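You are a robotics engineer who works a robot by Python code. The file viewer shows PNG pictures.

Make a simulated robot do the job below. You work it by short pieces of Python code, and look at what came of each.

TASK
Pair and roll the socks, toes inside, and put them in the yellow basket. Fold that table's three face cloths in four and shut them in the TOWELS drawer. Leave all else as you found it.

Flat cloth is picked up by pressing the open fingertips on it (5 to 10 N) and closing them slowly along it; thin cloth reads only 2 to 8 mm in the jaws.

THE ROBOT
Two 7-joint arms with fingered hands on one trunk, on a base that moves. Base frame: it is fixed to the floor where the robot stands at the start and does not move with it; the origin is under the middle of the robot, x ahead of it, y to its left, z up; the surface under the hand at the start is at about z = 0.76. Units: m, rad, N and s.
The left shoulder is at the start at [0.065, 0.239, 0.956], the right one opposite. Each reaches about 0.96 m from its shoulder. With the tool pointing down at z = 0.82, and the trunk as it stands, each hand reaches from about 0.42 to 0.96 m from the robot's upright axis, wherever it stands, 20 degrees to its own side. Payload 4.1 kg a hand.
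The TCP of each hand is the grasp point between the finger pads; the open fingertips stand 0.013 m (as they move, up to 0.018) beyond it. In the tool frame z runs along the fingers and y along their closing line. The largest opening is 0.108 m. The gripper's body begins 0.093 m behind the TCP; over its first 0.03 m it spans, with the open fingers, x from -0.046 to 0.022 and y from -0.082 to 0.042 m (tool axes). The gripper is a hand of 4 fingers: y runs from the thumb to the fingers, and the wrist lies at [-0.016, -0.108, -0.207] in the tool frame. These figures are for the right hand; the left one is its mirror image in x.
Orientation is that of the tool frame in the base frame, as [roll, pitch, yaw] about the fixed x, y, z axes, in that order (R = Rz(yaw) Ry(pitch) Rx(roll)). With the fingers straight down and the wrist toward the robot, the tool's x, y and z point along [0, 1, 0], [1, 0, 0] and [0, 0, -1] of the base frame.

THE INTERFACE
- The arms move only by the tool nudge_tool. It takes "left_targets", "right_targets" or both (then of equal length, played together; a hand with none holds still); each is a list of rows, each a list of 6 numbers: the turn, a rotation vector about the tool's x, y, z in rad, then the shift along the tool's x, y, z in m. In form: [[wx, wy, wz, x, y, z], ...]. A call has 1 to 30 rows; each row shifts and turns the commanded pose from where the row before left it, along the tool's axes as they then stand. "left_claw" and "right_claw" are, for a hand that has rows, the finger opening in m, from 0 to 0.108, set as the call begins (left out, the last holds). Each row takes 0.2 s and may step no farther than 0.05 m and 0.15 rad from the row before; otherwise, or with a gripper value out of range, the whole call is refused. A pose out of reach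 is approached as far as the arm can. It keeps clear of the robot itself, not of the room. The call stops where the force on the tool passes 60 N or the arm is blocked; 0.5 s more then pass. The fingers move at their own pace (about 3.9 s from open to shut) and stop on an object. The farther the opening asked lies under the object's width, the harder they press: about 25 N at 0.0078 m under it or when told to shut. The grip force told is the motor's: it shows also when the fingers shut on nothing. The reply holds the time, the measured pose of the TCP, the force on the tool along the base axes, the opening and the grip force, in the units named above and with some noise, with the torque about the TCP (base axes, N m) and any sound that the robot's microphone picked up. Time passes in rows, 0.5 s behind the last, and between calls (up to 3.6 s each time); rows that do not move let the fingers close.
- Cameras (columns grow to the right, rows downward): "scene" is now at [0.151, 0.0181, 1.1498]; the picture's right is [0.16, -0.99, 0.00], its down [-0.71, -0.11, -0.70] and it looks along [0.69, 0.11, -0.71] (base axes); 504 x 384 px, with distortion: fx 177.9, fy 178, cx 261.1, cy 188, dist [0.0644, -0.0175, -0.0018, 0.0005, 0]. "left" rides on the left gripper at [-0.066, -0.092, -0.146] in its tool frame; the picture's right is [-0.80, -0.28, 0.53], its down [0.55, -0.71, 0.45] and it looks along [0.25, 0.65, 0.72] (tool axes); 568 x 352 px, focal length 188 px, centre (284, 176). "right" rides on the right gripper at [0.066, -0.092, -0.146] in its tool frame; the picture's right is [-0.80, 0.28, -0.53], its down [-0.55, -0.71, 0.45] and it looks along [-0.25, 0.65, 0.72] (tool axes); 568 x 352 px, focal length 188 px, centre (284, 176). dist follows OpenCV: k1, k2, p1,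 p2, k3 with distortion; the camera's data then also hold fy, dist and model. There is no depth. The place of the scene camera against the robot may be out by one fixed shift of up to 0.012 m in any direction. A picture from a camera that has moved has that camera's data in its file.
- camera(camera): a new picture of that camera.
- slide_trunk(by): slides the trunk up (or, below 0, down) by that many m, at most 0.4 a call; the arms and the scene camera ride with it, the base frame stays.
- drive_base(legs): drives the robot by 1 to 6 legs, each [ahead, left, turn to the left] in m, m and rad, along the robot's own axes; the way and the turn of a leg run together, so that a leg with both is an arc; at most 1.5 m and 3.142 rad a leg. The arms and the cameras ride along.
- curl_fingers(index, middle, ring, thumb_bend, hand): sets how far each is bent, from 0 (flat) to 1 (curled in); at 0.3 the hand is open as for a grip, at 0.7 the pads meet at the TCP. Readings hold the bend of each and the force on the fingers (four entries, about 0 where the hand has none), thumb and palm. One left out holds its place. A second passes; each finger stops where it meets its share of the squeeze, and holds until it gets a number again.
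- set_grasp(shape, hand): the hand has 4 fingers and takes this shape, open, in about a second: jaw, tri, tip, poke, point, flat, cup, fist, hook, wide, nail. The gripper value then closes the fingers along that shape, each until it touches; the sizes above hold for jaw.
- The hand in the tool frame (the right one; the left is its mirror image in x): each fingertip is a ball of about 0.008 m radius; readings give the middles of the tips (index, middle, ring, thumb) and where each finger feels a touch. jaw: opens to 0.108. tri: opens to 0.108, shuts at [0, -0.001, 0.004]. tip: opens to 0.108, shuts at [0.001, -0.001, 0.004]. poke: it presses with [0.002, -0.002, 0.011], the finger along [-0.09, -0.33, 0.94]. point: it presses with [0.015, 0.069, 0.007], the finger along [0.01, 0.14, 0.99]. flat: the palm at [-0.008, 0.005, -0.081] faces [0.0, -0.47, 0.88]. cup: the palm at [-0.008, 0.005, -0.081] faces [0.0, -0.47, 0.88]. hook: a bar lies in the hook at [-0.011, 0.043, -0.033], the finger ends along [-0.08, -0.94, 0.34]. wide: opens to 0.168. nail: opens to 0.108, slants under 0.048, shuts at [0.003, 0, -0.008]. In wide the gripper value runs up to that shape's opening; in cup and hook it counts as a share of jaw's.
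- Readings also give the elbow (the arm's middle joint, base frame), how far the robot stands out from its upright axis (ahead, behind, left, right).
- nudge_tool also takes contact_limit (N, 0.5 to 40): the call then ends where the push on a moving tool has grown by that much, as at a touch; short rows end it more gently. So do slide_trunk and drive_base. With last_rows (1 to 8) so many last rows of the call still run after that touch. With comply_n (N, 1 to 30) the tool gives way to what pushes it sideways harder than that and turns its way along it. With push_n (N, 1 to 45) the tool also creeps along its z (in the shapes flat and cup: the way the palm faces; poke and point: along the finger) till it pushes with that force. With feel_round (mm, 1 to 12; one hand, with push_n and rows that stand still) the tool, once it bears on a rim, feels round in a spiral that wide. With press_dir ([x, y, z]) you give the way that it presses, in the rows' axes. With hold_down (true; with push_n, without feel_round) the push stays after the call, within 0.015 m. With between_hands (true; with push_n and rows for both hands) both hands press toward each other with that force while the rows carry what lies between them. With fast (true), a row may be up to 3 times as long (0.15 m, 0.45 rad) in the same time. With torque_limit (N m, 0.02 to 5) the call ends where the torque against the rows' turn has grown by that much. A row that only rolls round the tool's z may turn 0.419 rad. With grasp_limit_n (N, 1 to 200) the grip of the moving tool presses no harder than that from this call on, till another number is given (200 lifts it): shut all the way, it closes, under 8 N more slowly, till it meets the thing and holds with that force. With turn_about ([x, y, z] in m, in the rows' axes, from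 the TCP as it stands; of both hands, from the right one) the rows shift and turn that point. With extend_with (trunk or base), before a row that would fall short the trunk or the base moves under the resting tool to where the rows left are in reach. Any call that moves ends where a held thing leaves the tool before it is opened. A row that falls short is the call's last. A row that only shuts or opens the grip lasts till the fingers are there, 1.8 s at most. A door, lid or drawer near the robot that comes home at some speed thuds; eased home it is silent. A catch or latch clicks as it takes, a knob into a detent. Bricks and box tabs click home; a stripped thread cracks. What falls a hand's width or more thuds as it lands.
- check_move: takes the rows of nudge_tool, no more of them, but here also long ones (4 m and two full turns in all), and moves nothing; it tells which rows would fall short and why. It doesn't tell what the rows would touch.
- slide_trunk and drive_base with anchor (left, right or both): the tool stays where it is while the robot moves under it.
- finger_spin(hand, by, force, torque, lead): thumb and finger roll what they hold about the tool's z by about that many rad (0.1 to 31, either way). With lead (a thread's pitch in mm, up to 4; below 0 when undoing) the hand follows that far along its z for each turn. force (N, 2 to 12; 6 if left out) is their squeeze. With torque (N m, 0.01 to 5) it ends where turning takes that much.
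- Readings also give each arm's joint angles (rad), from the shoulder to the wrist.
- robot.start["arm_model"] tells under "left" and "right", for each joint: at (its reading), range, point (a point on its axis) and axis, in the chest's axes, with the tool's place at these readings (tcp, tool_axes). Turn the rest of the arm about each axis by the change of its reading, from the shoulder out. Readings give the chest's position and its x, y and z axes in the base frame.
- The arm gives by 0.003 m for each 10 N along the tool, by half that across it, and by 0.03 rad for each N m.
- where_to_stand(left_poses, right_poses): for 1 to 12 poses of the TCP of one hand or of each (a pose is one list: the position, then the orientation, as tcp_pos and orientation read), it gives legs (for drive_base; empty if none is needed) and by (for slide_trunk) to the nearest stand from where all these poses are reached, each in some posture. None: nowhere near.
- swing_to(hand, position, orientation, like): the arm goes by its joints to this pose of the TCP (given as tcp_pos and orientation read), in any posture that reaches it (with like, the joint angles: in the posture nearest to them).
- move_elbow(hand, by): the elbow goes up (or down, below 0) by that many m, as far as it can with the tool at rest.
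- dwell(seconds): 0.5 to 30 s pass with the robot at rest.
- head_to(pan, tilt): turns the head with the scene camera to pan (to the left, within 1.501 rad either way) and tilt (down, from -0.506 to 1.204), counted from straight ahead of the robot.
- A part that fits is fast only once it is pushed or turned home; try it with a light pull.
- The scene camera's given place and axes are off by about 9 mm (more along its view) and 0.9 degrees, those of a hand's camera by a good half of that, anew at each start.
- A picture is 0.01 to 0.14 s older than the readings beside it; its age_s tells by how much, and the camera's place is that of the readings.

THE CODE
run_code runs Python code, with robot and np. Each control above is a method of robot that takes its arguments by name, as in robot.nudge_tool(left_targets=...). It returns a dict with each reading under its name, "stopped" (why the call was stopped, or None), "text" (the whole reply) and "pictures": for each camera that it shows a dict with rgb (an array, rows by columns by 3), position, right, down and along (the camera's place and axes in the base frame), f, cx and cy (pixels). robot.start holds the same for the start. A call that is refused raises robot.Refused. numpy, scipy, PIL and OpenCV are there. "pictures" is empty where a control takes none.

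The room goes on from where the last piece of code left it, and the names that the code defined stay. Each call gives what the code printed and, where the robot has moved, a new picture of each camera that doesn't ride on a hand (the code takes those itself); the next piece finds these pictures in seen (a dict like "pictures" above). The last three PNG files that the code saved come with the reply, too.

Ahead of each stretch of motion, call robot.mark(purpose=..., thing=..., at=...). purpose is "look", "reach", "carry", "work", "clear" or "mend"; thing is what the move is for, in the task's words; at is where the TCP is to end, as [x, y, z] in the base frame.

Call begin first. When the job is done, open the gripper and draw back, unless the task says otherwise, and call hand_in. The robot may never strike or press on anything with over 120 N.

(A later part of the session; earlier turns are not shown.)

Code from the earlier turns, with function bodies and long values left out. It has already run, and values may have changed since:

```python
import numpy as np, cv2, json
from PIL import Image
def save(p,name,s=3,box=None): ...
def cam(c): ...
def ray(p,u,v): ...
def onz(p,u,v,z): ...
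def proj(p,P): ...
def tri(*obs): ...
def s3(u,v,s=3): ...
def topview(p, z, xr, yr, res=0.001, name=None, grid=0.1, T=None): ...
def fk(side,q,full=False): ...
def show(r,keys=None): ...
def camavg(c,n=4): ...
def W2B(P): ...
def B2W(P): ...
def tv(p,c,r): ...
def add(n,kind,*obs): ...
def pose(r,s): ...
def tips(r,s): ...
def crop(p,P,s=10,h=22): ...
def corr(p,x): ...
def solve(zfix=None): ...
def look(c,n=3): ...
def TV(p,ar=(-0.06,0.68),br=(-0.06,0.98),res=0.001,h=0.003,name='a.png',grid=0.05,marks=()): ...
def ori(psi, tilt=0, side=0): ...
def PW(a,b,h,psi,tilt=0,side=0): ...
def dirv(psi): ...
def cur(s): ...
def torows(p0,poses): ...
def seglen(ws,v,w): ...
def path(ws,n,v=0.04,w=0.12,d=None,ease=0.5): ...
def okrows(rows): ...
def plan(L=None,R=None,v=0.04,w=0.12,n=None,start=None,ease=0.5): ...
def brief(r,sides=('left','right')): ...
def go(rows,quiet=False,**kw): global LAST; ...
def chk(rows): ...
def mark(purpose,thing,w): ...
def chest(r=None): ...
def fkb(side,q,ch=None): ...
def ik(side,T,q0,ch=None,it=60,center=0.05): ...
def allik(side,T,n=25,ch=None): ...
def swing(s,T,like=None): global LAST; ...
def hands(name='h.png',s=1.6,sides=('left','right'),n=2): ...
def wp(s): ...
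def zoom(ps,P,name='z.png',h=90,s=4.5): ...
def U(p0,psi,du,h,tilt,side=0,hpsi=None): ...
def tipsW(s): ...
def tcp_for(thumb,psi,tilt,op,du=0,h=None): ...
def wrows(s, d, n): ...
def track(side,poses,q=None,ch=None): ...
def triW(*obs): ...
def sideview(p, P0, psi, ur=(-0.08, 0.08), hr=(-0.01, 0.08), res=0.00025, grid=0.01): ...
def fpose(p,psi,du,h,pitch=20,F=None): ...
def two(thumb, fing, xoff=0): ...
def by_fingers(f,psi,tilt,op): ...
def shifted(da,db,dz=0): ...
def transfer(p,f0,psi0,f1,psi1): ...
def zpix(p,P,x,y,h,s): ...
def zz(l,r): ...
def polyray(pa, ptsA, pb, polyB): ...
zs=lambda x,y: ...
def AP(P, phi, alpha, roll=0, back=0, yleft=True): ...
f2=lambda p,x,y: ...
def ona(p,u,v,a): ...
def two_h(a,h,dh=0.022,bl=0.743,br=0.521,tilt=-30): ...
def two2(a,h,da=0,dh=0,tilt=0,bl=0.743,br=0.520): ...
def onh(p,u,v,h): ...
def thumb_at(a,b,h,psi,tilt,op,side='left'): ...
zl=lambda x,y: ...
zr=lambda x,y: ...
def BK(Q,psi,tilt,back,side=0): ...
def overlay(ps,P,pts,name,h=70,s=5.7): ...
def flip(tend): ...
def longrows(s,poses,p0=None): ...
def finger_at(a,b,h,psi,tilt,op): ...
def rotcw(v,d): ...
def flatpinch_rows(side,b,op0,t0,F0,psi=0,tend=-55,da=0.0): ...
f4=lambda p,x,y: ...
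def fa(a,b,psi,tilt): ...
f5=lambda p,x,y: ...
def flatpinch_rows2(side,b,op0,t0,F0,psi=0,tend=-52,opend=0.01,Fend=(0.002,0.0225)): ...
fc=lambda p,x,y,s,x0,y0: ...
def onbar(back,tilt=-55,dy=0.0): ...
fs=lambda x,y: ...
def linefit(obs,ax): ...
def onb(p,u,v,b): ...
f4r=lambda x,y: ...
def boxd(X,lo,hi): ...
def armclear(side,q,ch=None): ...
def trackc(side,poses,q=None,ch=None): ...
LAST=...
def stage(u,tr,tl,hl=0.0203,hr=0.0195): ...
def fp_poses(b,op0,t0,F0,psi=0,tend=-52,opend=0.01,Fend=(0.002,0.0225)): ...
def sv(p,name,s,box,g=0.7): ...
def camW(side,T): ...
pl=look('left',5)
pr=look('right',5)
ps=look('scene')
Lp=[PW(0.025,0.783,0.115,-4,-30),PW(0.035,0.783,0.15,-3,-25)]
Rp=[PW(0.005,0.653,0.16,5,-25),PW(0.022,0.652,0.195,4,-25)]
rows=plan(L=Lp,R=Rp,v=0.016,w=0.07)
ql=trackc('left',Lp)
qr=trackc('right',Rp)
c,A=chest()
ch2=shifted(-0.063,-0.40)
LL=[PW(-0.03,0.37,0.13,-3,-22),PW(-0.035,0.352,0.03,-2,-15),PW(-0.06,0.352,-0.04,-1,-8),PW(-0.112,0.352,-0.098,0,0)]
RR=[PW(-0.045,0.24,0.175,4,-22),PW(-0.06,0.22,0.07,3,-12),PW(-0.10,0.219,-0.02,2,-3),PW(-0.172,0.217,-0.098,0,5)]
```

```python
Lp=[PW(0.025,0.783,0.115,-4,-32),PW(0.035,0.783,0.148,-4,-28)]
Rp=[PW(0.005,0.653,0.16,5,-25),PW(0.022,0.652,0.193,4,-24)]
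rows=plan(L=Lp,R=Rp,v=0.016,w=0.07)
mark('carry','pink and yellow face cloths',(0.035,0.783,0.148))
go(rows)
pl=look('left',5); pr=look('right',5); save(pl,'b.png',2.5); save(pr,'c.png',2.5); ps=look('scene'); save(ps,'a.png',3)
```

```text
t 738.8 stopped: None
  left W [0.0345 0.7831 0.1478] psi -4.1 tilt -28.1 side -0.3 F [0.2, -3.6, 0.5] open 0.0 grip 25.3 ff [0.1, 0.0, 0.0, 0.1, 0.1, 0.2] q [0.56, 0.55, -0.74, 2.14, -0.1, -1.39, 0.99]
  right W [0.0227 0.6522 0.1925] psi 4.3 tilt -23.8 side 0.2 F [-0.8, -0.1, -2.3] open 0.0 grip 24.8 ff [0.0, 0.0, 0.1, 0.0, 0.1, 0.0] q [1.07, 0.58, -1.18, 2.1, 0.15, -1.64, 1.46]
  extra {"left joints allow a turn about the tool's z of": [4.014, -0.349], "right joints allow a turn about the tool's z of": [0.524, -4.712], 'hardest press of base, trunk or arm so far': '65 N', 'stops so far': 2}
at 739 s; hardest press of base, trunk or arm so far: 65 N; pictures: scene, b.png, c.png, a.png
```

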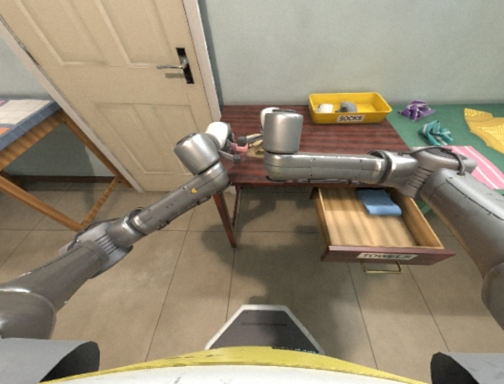

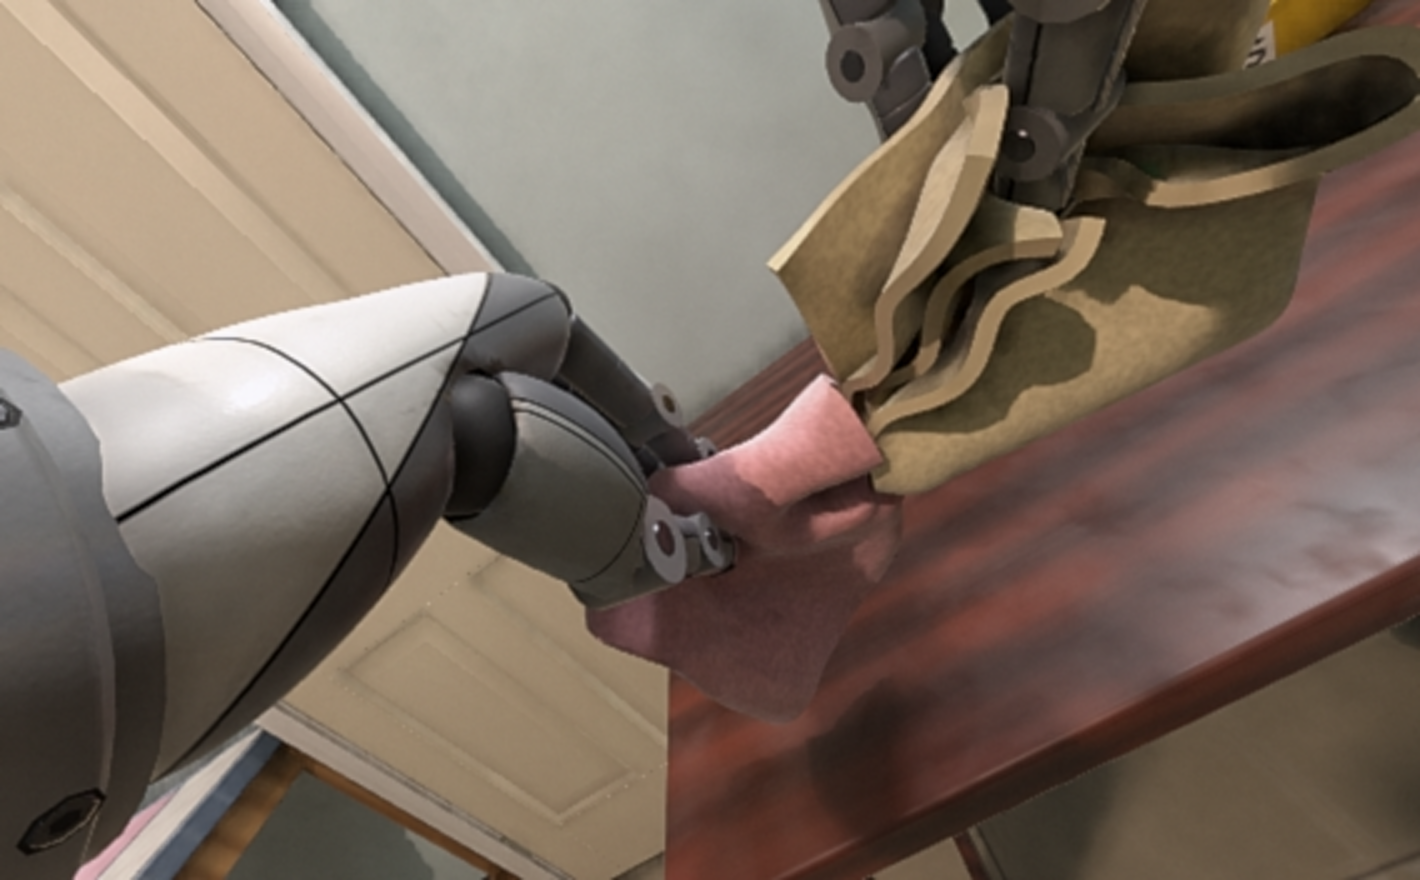

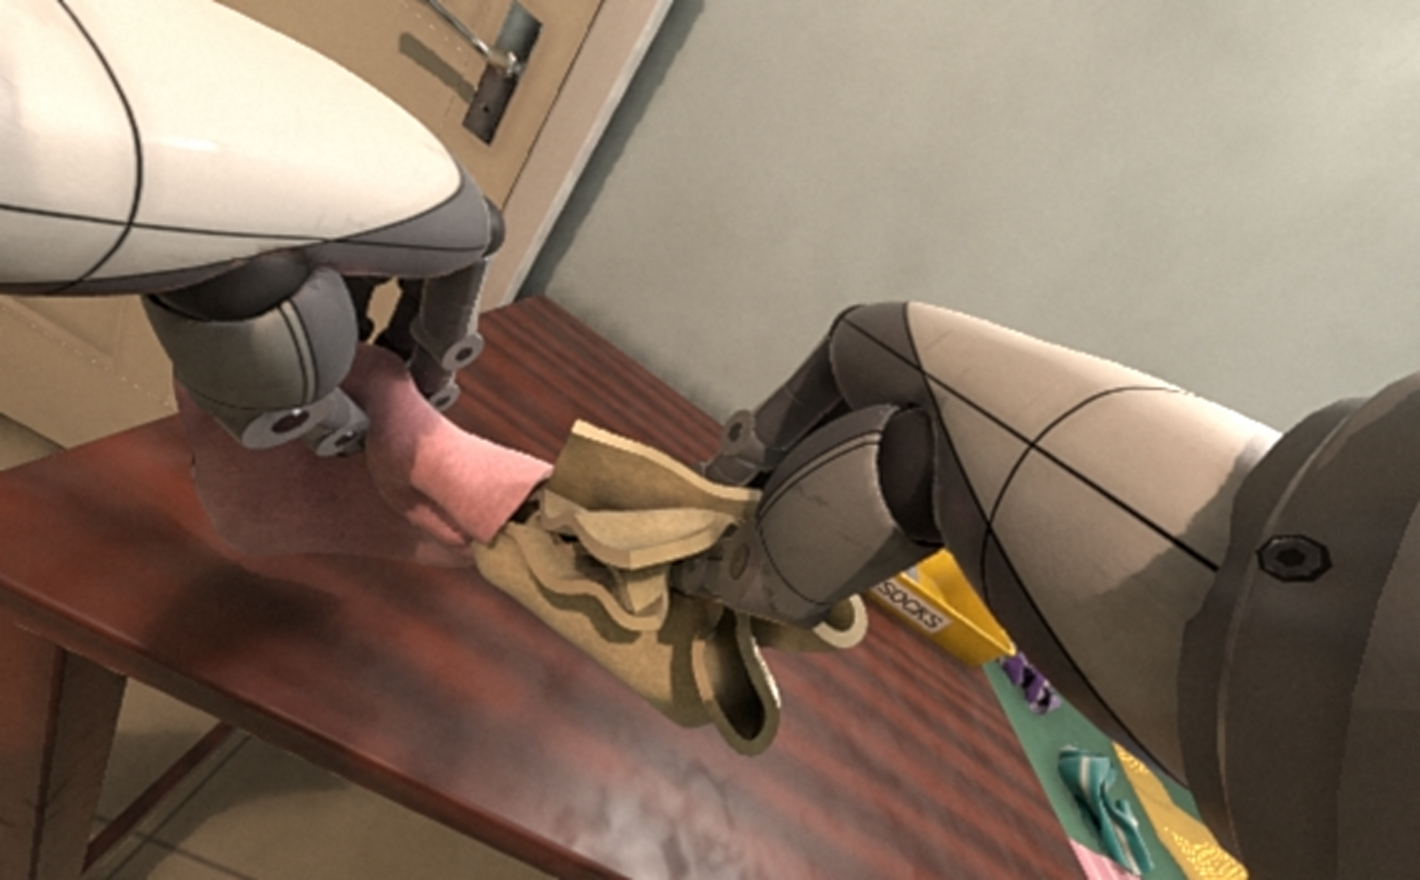

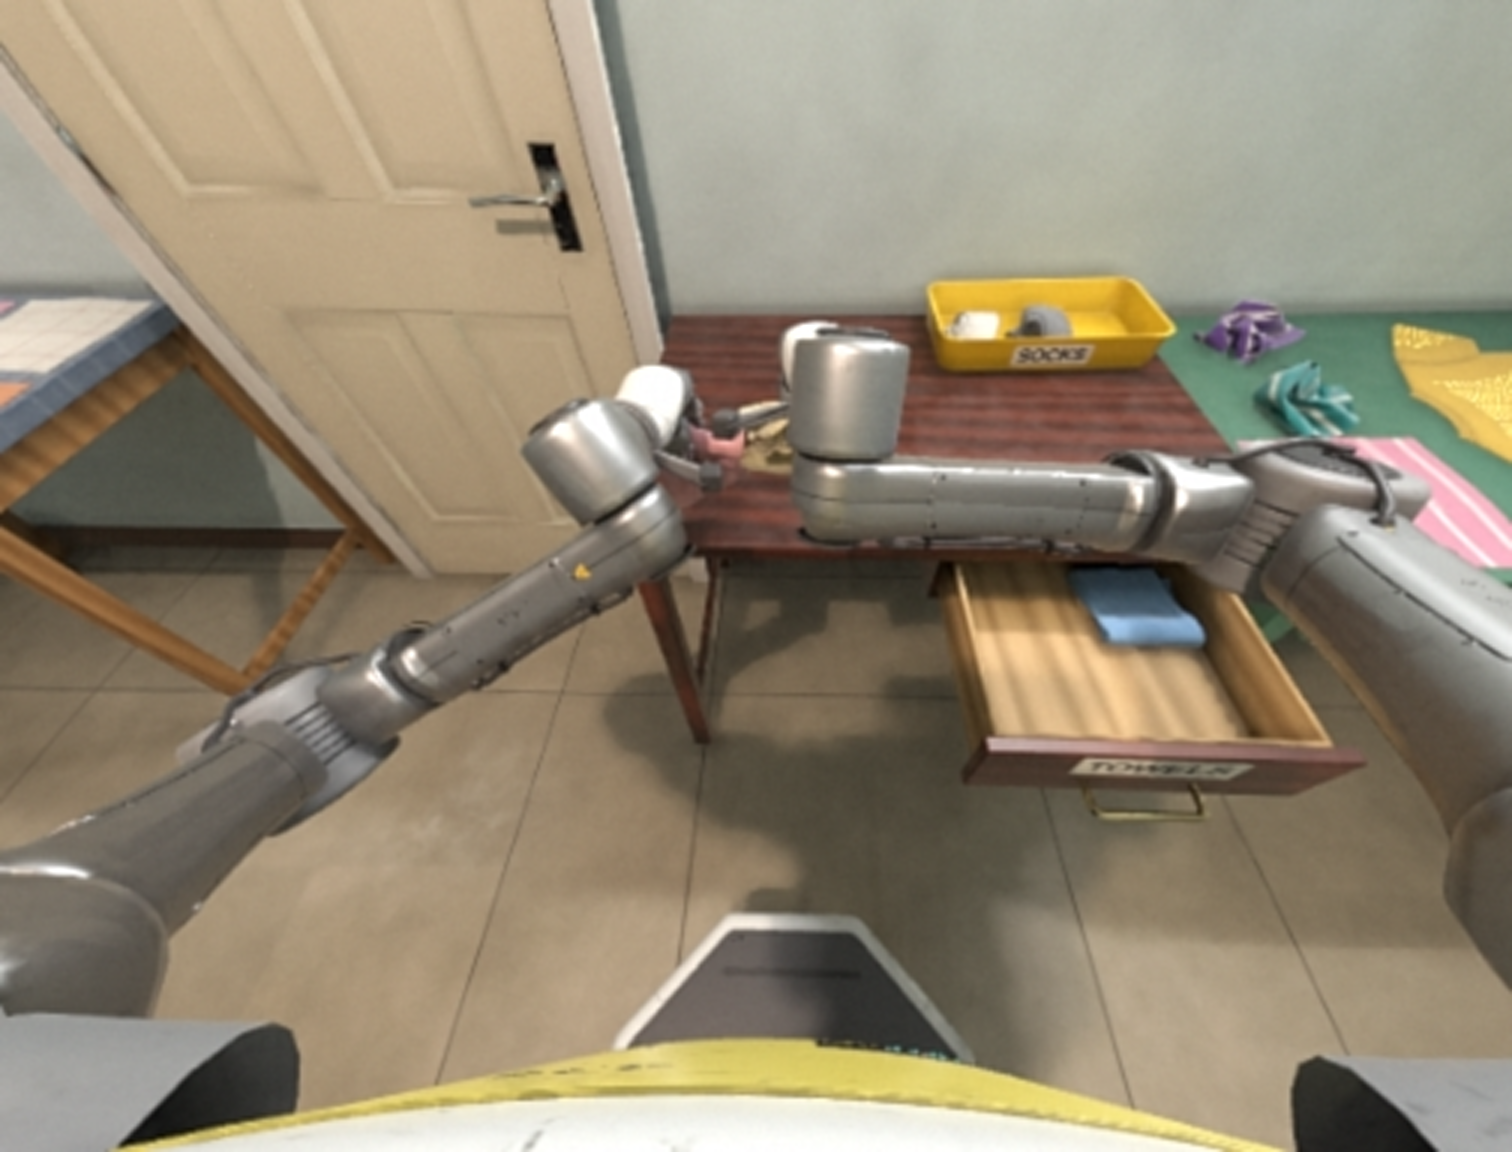

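```python
mark('carry','pink and yellow face cloths',(-0.035,0.353,0.148))
LAST=robot.drive_base(legs=[[-0.07,-0.43,0.0]]); brief(LAST)
c,A=chest(); print('chest',B2W(c).round(3),LAST['robot x, y, heading'])
pl=look('left',5); pr=look('right',5); save(pl,'b.png',2.5); save(pr,'c.png',2.5); ps=look('scene'); save(ps,'a.png',3)
```

```text
t 742.1 stopped: None
  left W [-0.0359  0.3516  0.1478] psi -4.1 tilt -28.1 side -0.3 F [0.5, -1.9, 0.1] open 0.0 grip 25.4 ff [0.0, 0.0, 0.0, 0.0, 0.1, 0.1] q [0.56, 0.55, -0.74, 2.14, -0.1, -1.39, 0.99]
  right W [-0.048   0.2203  0.1929] psi 4.1 tilt -23.8 side 0.1 F [-0.7, -0.3, -2.6] open 0.0 grip 25.2 ff [0.1, 0.0, 0.1, 0.1, 0.0, 0.1] q [1.07, 0.58, -1.18, 2.11, 0.16, -1.64, 1.46]
  extra {'hardest press of base, trunk or arm so far': '65 N', 'stops so far': 2}
chest [-0.688  0.226  0.378] [-0.0391, 0.4575, -0.164]
at 742 s; hardest press of base, trunk or arm so far: 65 N; pictures: scene, b.png, c.png, a.png
```

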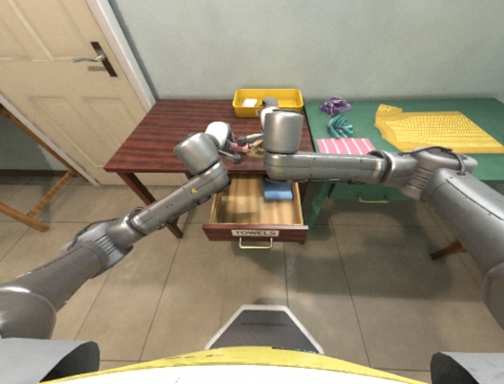

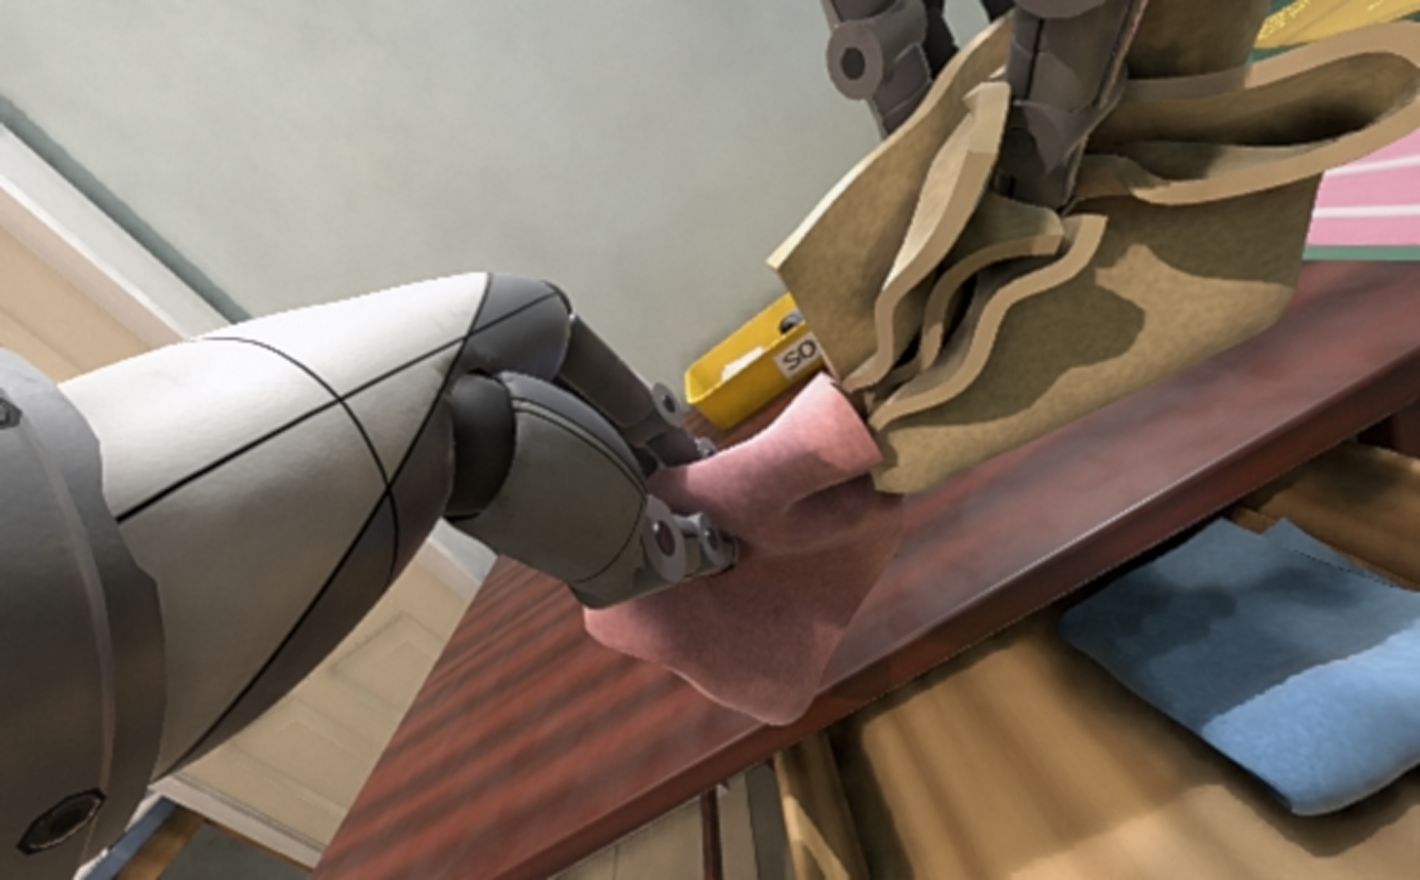

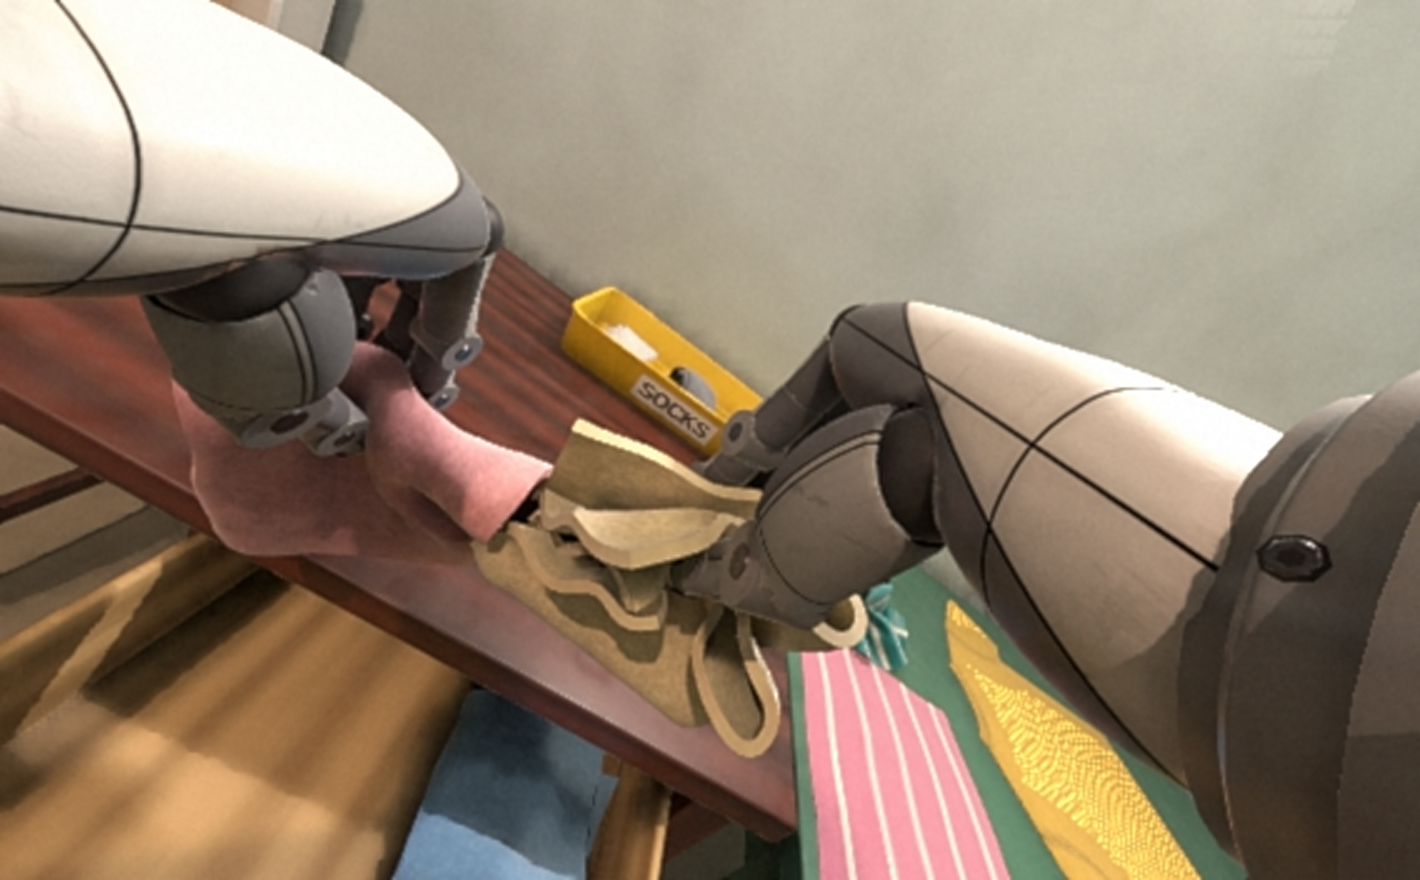

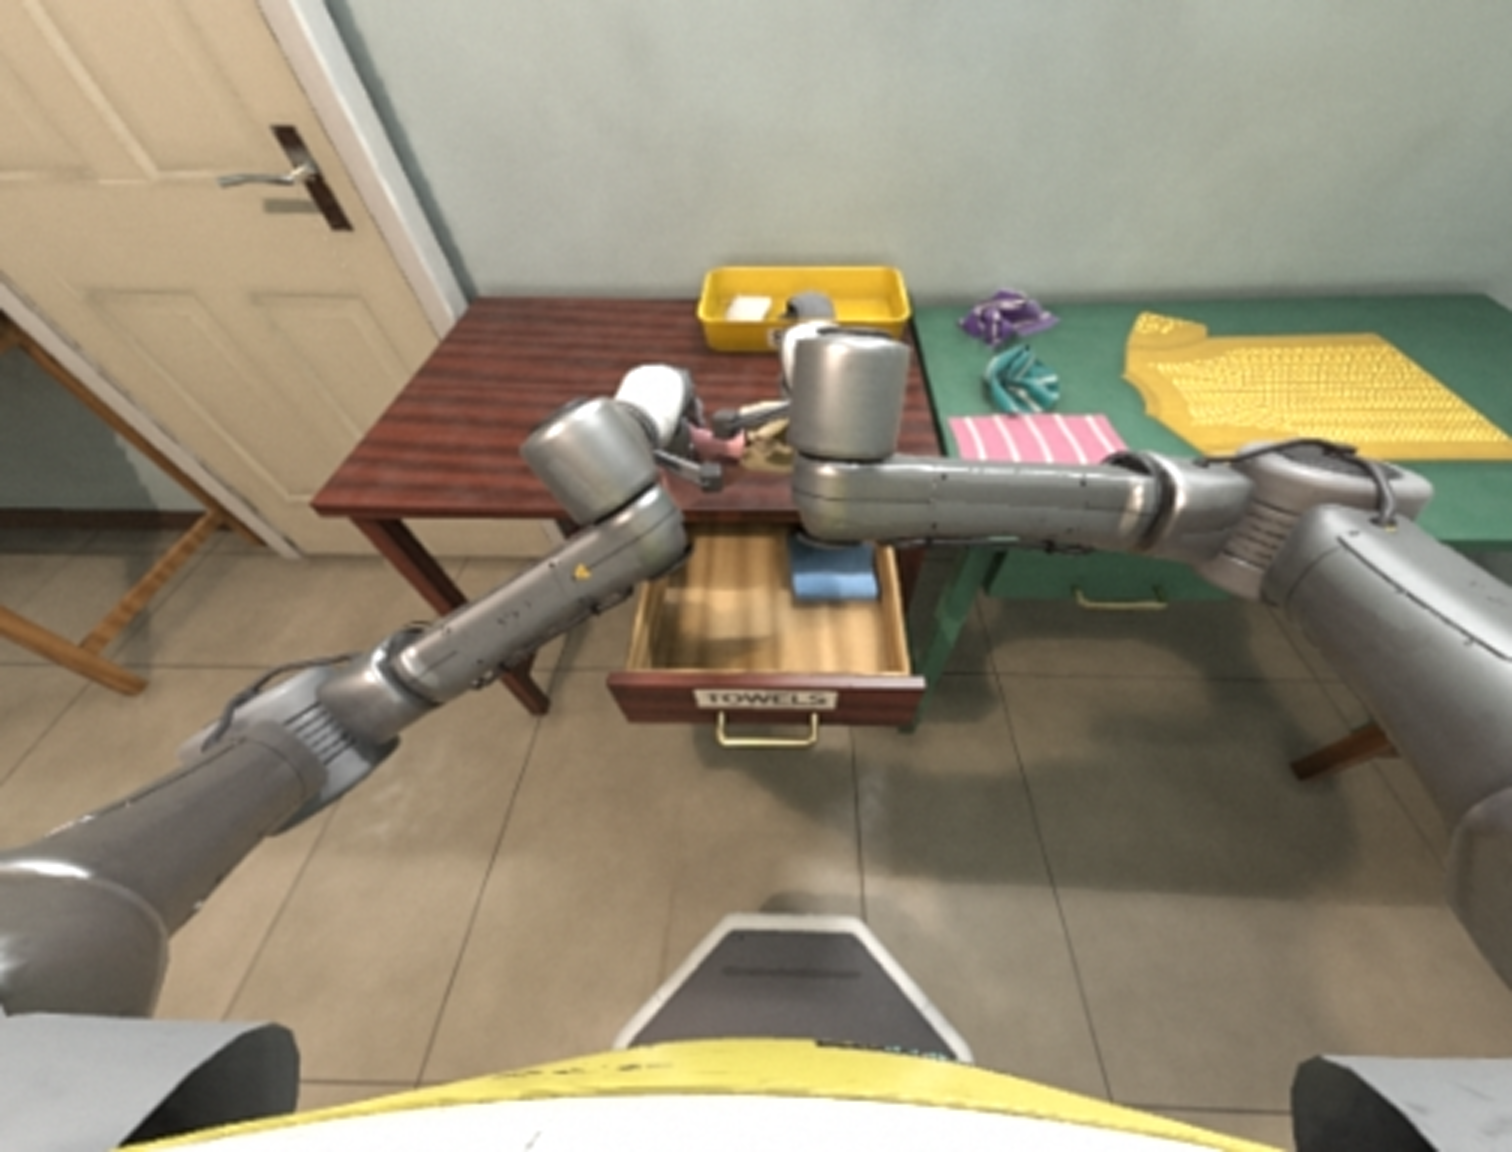

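```python
g=lambda p,x,y:(p,(x+.5)/2.5-.5,(y+.5)/2.5-.5)
print('pink bottom-left',triW(g(pl,785,724),g(pr,240,552)))
print('pink bottom-right',triW(g(pl,900,510),g(pr,470,565)))
print('yellow bottom-left',triW(g(pl,885,490),g(pr,480,570)))
print('yellow bottom-right',triW(g(pl,1280,315),g(pr,690,724)))
print('yellow top layer corner',triW(g(pl,768,264),g(pr,578,420)))
print('pink fold corner',triW(g(pl,882,462),g(pr,487,541)))
def drawbox(p,s,name,pts_list):
    im=cv2.resize(p['rgb'],None,fx=s,fy=s,interpolation=cv2.INTER_CUBIC)
    for pts in pts_list:
        pts=np.array(pts,float); seg=np.vstack([np.linspace(pts[i],pts[i+1],30) for i in range(len(pts)-1)])
        uv=(proj(p,W2B(seg))+0.5)*s-0.5
        for u in uv:
            if abs(u[0])<5000 and abs(u[1])<5000: cv2.circle(im,(int(round(u[0])),int(round(u[1]))),1,(0,255,0),-1)
    return im
rim=[[0.0,0.424,-0.04],[-0.2335,0.424,-0.04],[-0.2335,0.094,-0.04],[0.0,0.094,-0.04]]
front=[[-0.252,0.448,-0.033],[-0.252,0.069,-0.033],[-0.252,0.069,-0.149],[-0.252,0.448,-0.149],[-0.252,0.448,-0.033]]
edge=[[0,0.92,0],[0,0,0]]; bar=[[-0.297,0.2,-0.108],[-0.297,0.317,-0.108]]; flo=[[0.06,0.424,-0.125],[-0.2335,0.424,-0.125]]
im=drawbox(ps,8,'a.png',[rim,front,edge,bar]); Image.fromarray(im[150*8:260*8,180*8:330*8]).save('a.png')
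Image.fromarray(drawbox(pr,2.5,'c.png',[rim,edge,flo])).save('c.png')
```

```text
pink bottom-left (array([-0.0516,  0.3722,  0.0579]), [0.004, 0.004])
pink bottom-right (array([-0.0409,  0.288 ,  0.1093]), [0.0011, 0.0011])
yellow bottom-left (array([-0.056 ,  0.2859,  0.1298]), [0.0049, 0.0049])
yellow bottom-right (array([-0.0496,  0.1626,  0.103 ]), [0.0005, 0.0005])
yellow top layer corner (array([-0.0607,  0.2829,  0.2114]), [0.0007, 0.0007])
pink fold corner (array([-0.0536,  0.2859,  0.1396]), [0.0004, 0.0004])
at 742 s; hardest press of base, trunk or arm so far: 65 N; pictures: a.png, c.png
```

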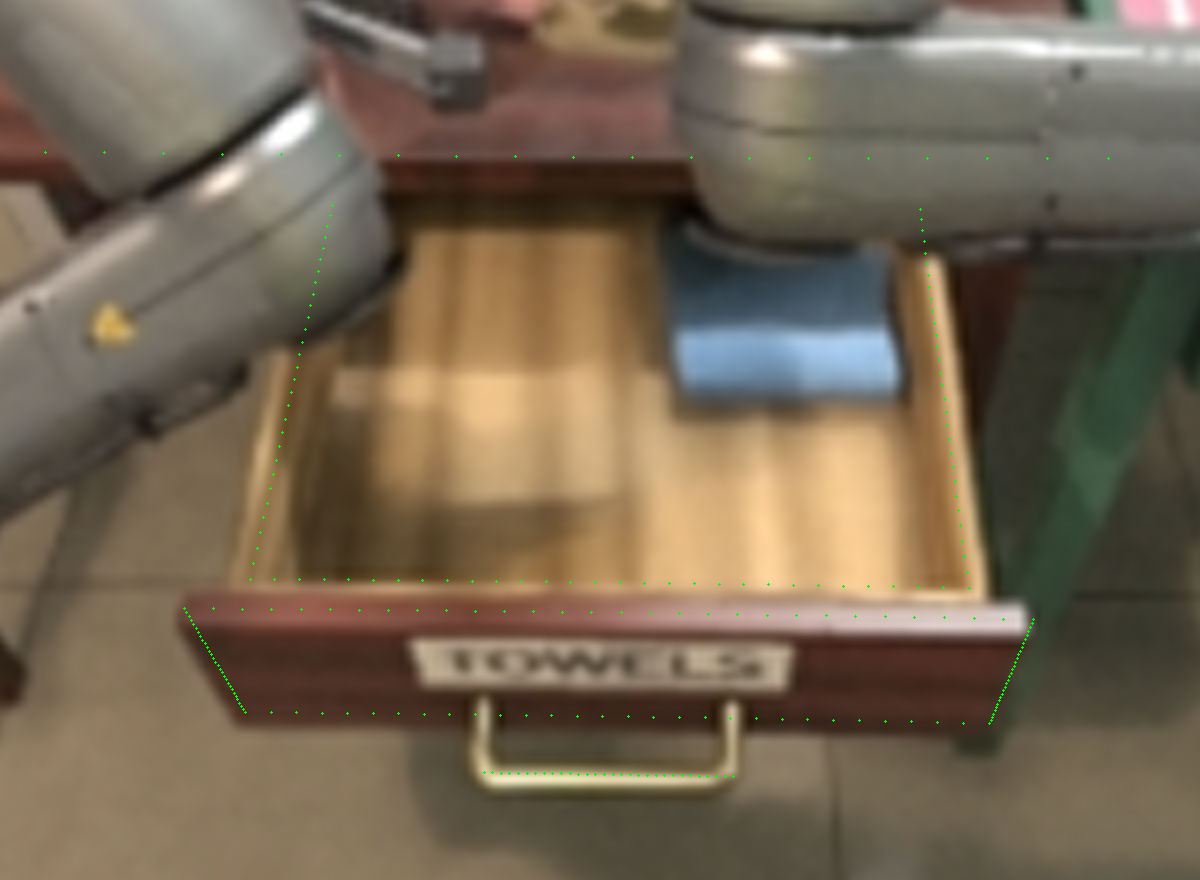

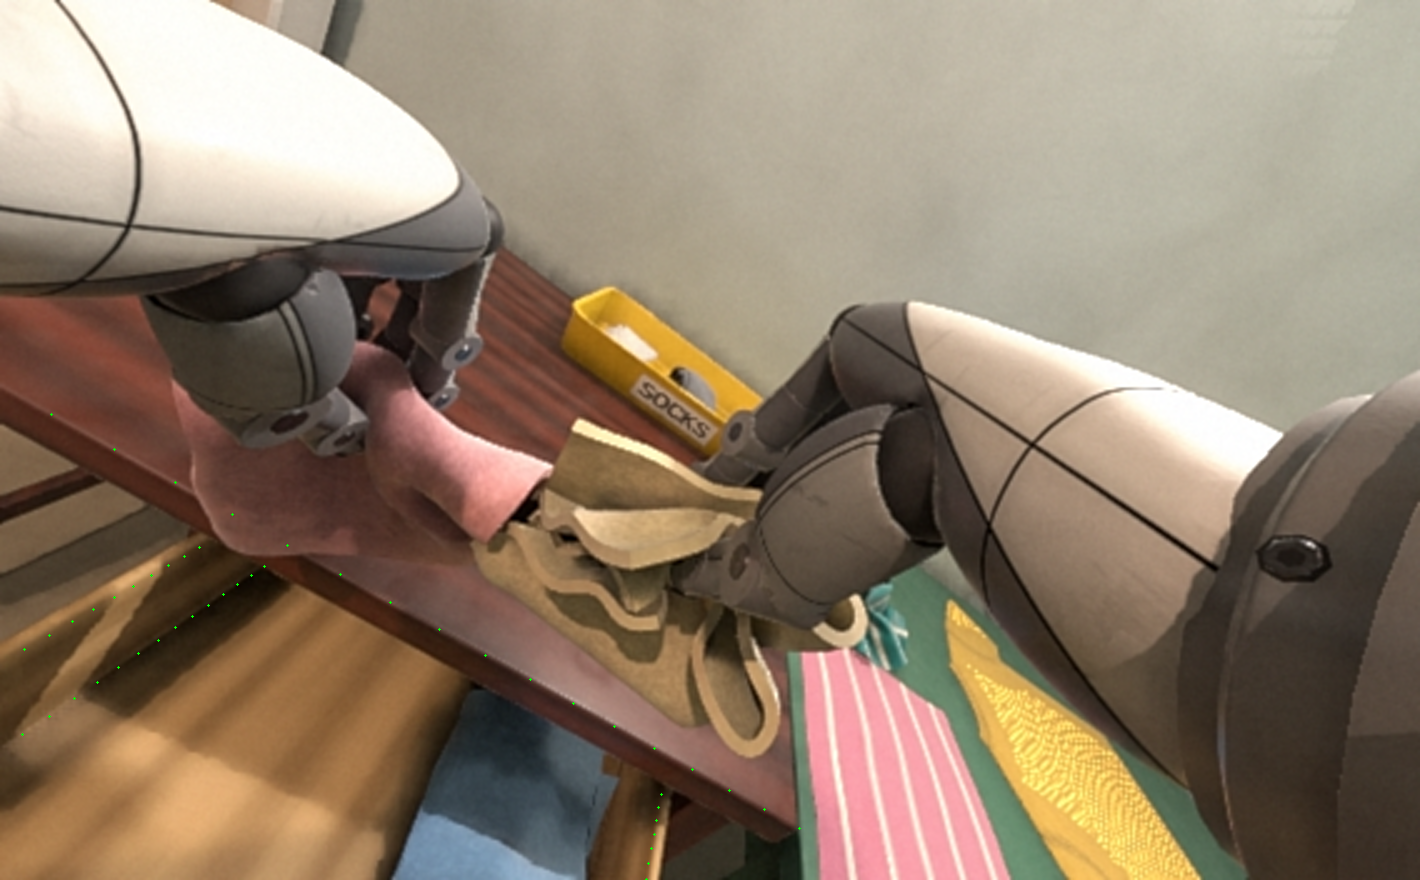

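```python
print(camW('right',PW(0,0,0,0,0,0)),camW('right',PW(0,0,0,0,0,10)))
sg=-1 if camW('right',PW(0,0,0,0,0,10))[1]>camW('right',PW(0,0,0,0,0,0))[1] else 1
L1=[PW(-0.033,0.350,0.06,-4,-25),PW(-0.035,0.349,0.005,-4,-21)]
R1=[PW(-0.046,0.219,0.105,4,-20,sg*3),PW(-0.050,0.218,0.048,4,-16,sg*6)]
L2=[PW(-0.072,0.349,-0.025,-4,-16),PW(-0.112,0.349,-0.058,-4,-9),PW(-0.140,0.349,-0.097,-4,-2)]
R2=[PW(-0.093,0.218,0.008,4,-10,sg*9),PW(-0.142,0.217,-0.042,5,-3,sg*12),PW(-0.175,0.217,-0.096,5,5,sg*13)]
for l,r in zip(L1+L2,R1+R2): print(camW('left',l).round(3),camW('right',r).round(3),np.linalg.norm(camW('left',l)-camW('right',r)).round(3))
trackc('left',L1+L2); trackc('right',R1+R2)
rows=plan(L=L1+L2,R=R1+R2,v=0.02,w=0.07); chk(rows)
```

```text
[-0.092  0.066  0.146] [-0.092       0.03964468  0.15524271]
[-0.182  0.294  0.153] [-0.186  0.27   0.214] 0.066
[-0.177  0.293  0.108] [-0.182  0.263  0.169] 0.068
[-0.205  0.292  0.09 ] [-0.212  0.255  0.145] 0.066
[-0.23   0.291  0.072] [-0.244  0.243  0.11 ] 0.062
[-0.241  0.29   0.046] [-0.256  0.24   0.068] 0.057
   [-0.033  0.35   0.06 ] [ 0.45  0.5  -0.77  1.98 -0.18 -1.23  1.  ] err 0.000 {'drawer': 0.119, 'handle': 0.192, 'table': 0.216, 'green': 0.333} [-0.43 -0.51 -0.74] [-0.43  0.61  0.08]
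   [-0.035  0.349  0.005] [ 0.41  0.48 -0.78  1.88 -0.18 -1.16  1.  ] err 0.000 {'drawer': 0.084, 'handle': 0.152, 'table': 0.185, 'green': 0.313} [-0.48 -0.51 -0.71] [-0.44  0.61  0.07]
   [-0.072  0.349 -0.025] [ 0.35  0.47 -0.8   1.93 -0.15 -1.22  0.98] err 0.000 {'drawer': 0.075, 'handle': 0.14, 'table': 0.201, 'green': 0.319} [-0.54 -0.52 -0.67] [-0.46  0.61  0.06]
   [-0.112  0.349 -0.058] [ 0.31  0.48 -0.83  1.96 -0.09 -1.29  0.98] err 0.000 {'drawer': 0.076, 'handle': 0.13, 'table': 0.219, 'green': 0.326} [-0.61 -0.52 -0.6 ] [-0.48  0.61  0.05]
   [-0.14   0.349 -0.097] [ 0.3   0.49 -0.87  1.94 -0.01 -1.32  1.  ] err 0.000 {'drawer': 0.057, 'handle': 0.113, 'table': 0.224, 'green': 0.327} [-0.69 -0.5  -0.53] [-0.48  0.62  0.05]
   [-0.046  0.219  0.105] [ 0.9   0.53 -1.17  1.99  0.05 -1.49  1.44] err 0.000 {'drawer': 0.177, 'handle': 0.246, 'table': 0.261, 'green': 0.223} [-0.55  0.13 -0.82] [-0.3  -0.14  0.19]
   [-0.05   0.218  0.048] [ 0.76  0.48 -1.11  1.91  0.02 -1.39  1.39] err 0.000 {'drawer': 0.136, 'handle': 0.203, 'table': 0.226, 'green': 0.216} [-0.61  0.22 -0.76] [-0.33 -0.13  0.14]
   [-0.093  0.218  0.008] [ 0.65  0.47 -1.09  1.96  0.04 -1.39  1.37] err 0.000 {'drawer': 0.119, 'handle': 0.182, 'table': 0.234, 'green': 0.233} [-0.69  0.26 -0.68] [-0.37 -0.14  0.11]
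   [-0.142  0.217 -0.042] [ 0.54  0.48 -1.1   1.99  0.09 -1.33  1.35] err 0.000 {'drawer': 0.11, 'handle': 0.156, 'table': 0.245, 'green': 0.246} [-0.77  0.28 -0.57] [-0.4  -0.15  0.09]
   [-0.175  0.217 -0.096] [ 0.49  0.48 -1.13  1.94  0.18 -1.28  1.33] err 0.000 {'drawer': 0.079, 'handle': 0.129, 'table': 0.23, 'green': 0.226} [-0.85  0.27 -0.45] [-0.42 -0.15  0.08]
17 rows: every row is in reach
left fingertips at the last pose, as now bent (base frame): [[0.528, 0.476, 0.677], [0.534, 0.495, 0.678], [0.53, 0.514, 0.684], [0.511, 0.49, 0.678]]
right fingertips at the last pose, as now bent (base frame): [[0.472, 0.375, 0.68], [0.473, 0.355, 0.676], [0.464, 0.338, 0.677], [0.452, 0.366, 0.681]]
at 742 s; hardest press of base, trunk or arm so far: 65 N; pictures: scene
```

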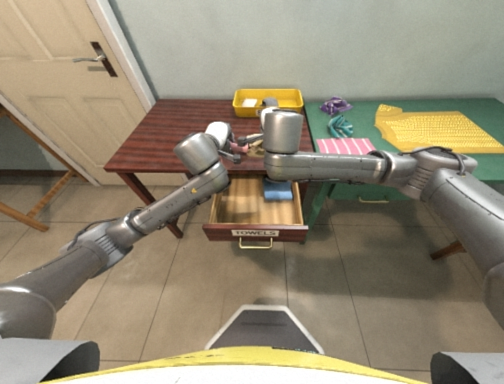

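```python
L1=[PW(-0.033,0.350,0.06,-4,-25),PW(-0.035,0.349,0.005,-4,-21)]
R1=[PW(-0.046,0.219,0.105,4,-20,sg*2),PW(-0.050,0.218,0.05,4,-16,sg*4)]
rows=plan(L=L1,R=R1,v=0.022,w=0.07)
mark('carry','pink and yellow face cloths',(-0.14,0.349,-0.097))
go(rows)
pl=look('left',5); pr=look('right',5); save(pl,'b.png',2.5); save(pr,'c.png',2.5); ps=look('scene'); sv(ps,'a.png',8,(180,140,330,260),1)
```

```text
t 744.7 stopped: None
  left W [-0.0345  0.3483  0.006 ] psi -4.1 tilt -21.0 side -0.1 F [0.8, -1.6, 0.4] open 0.0 grip 24.6 ff [0.0, 0.0, 0.0, 0.1, 0.0, 0.0] q [0.44, 0.5, -0.81, 1.89, -0.17, -1.17, 1.04]
  right W [-0.0502  0.2176  0.0497] psi 4.0 tilt -16.0 side 4.0 F [0.0, 1.7, -1.6] open 0.0 grip 24.7 ff [0.0, 0.0, 0.0, 0.1, 0.0, 0.0] q [0.88, 0.55, -1.26, 1.93, 0.07, -1.4, 1.52]
  extra {"left joints allow a turn about the tool's z of": [1.396, -0.524], "right joints allow a turn about the tool's z of": [0.873, -4.538], 'hardest press of base, trunk or arm so far': '65 N', 'stops so far': 2}
at 745 s; hardest press of base, trunk or arm so far: 65 N; pictures: scene, b.png, c.png, a.png
```

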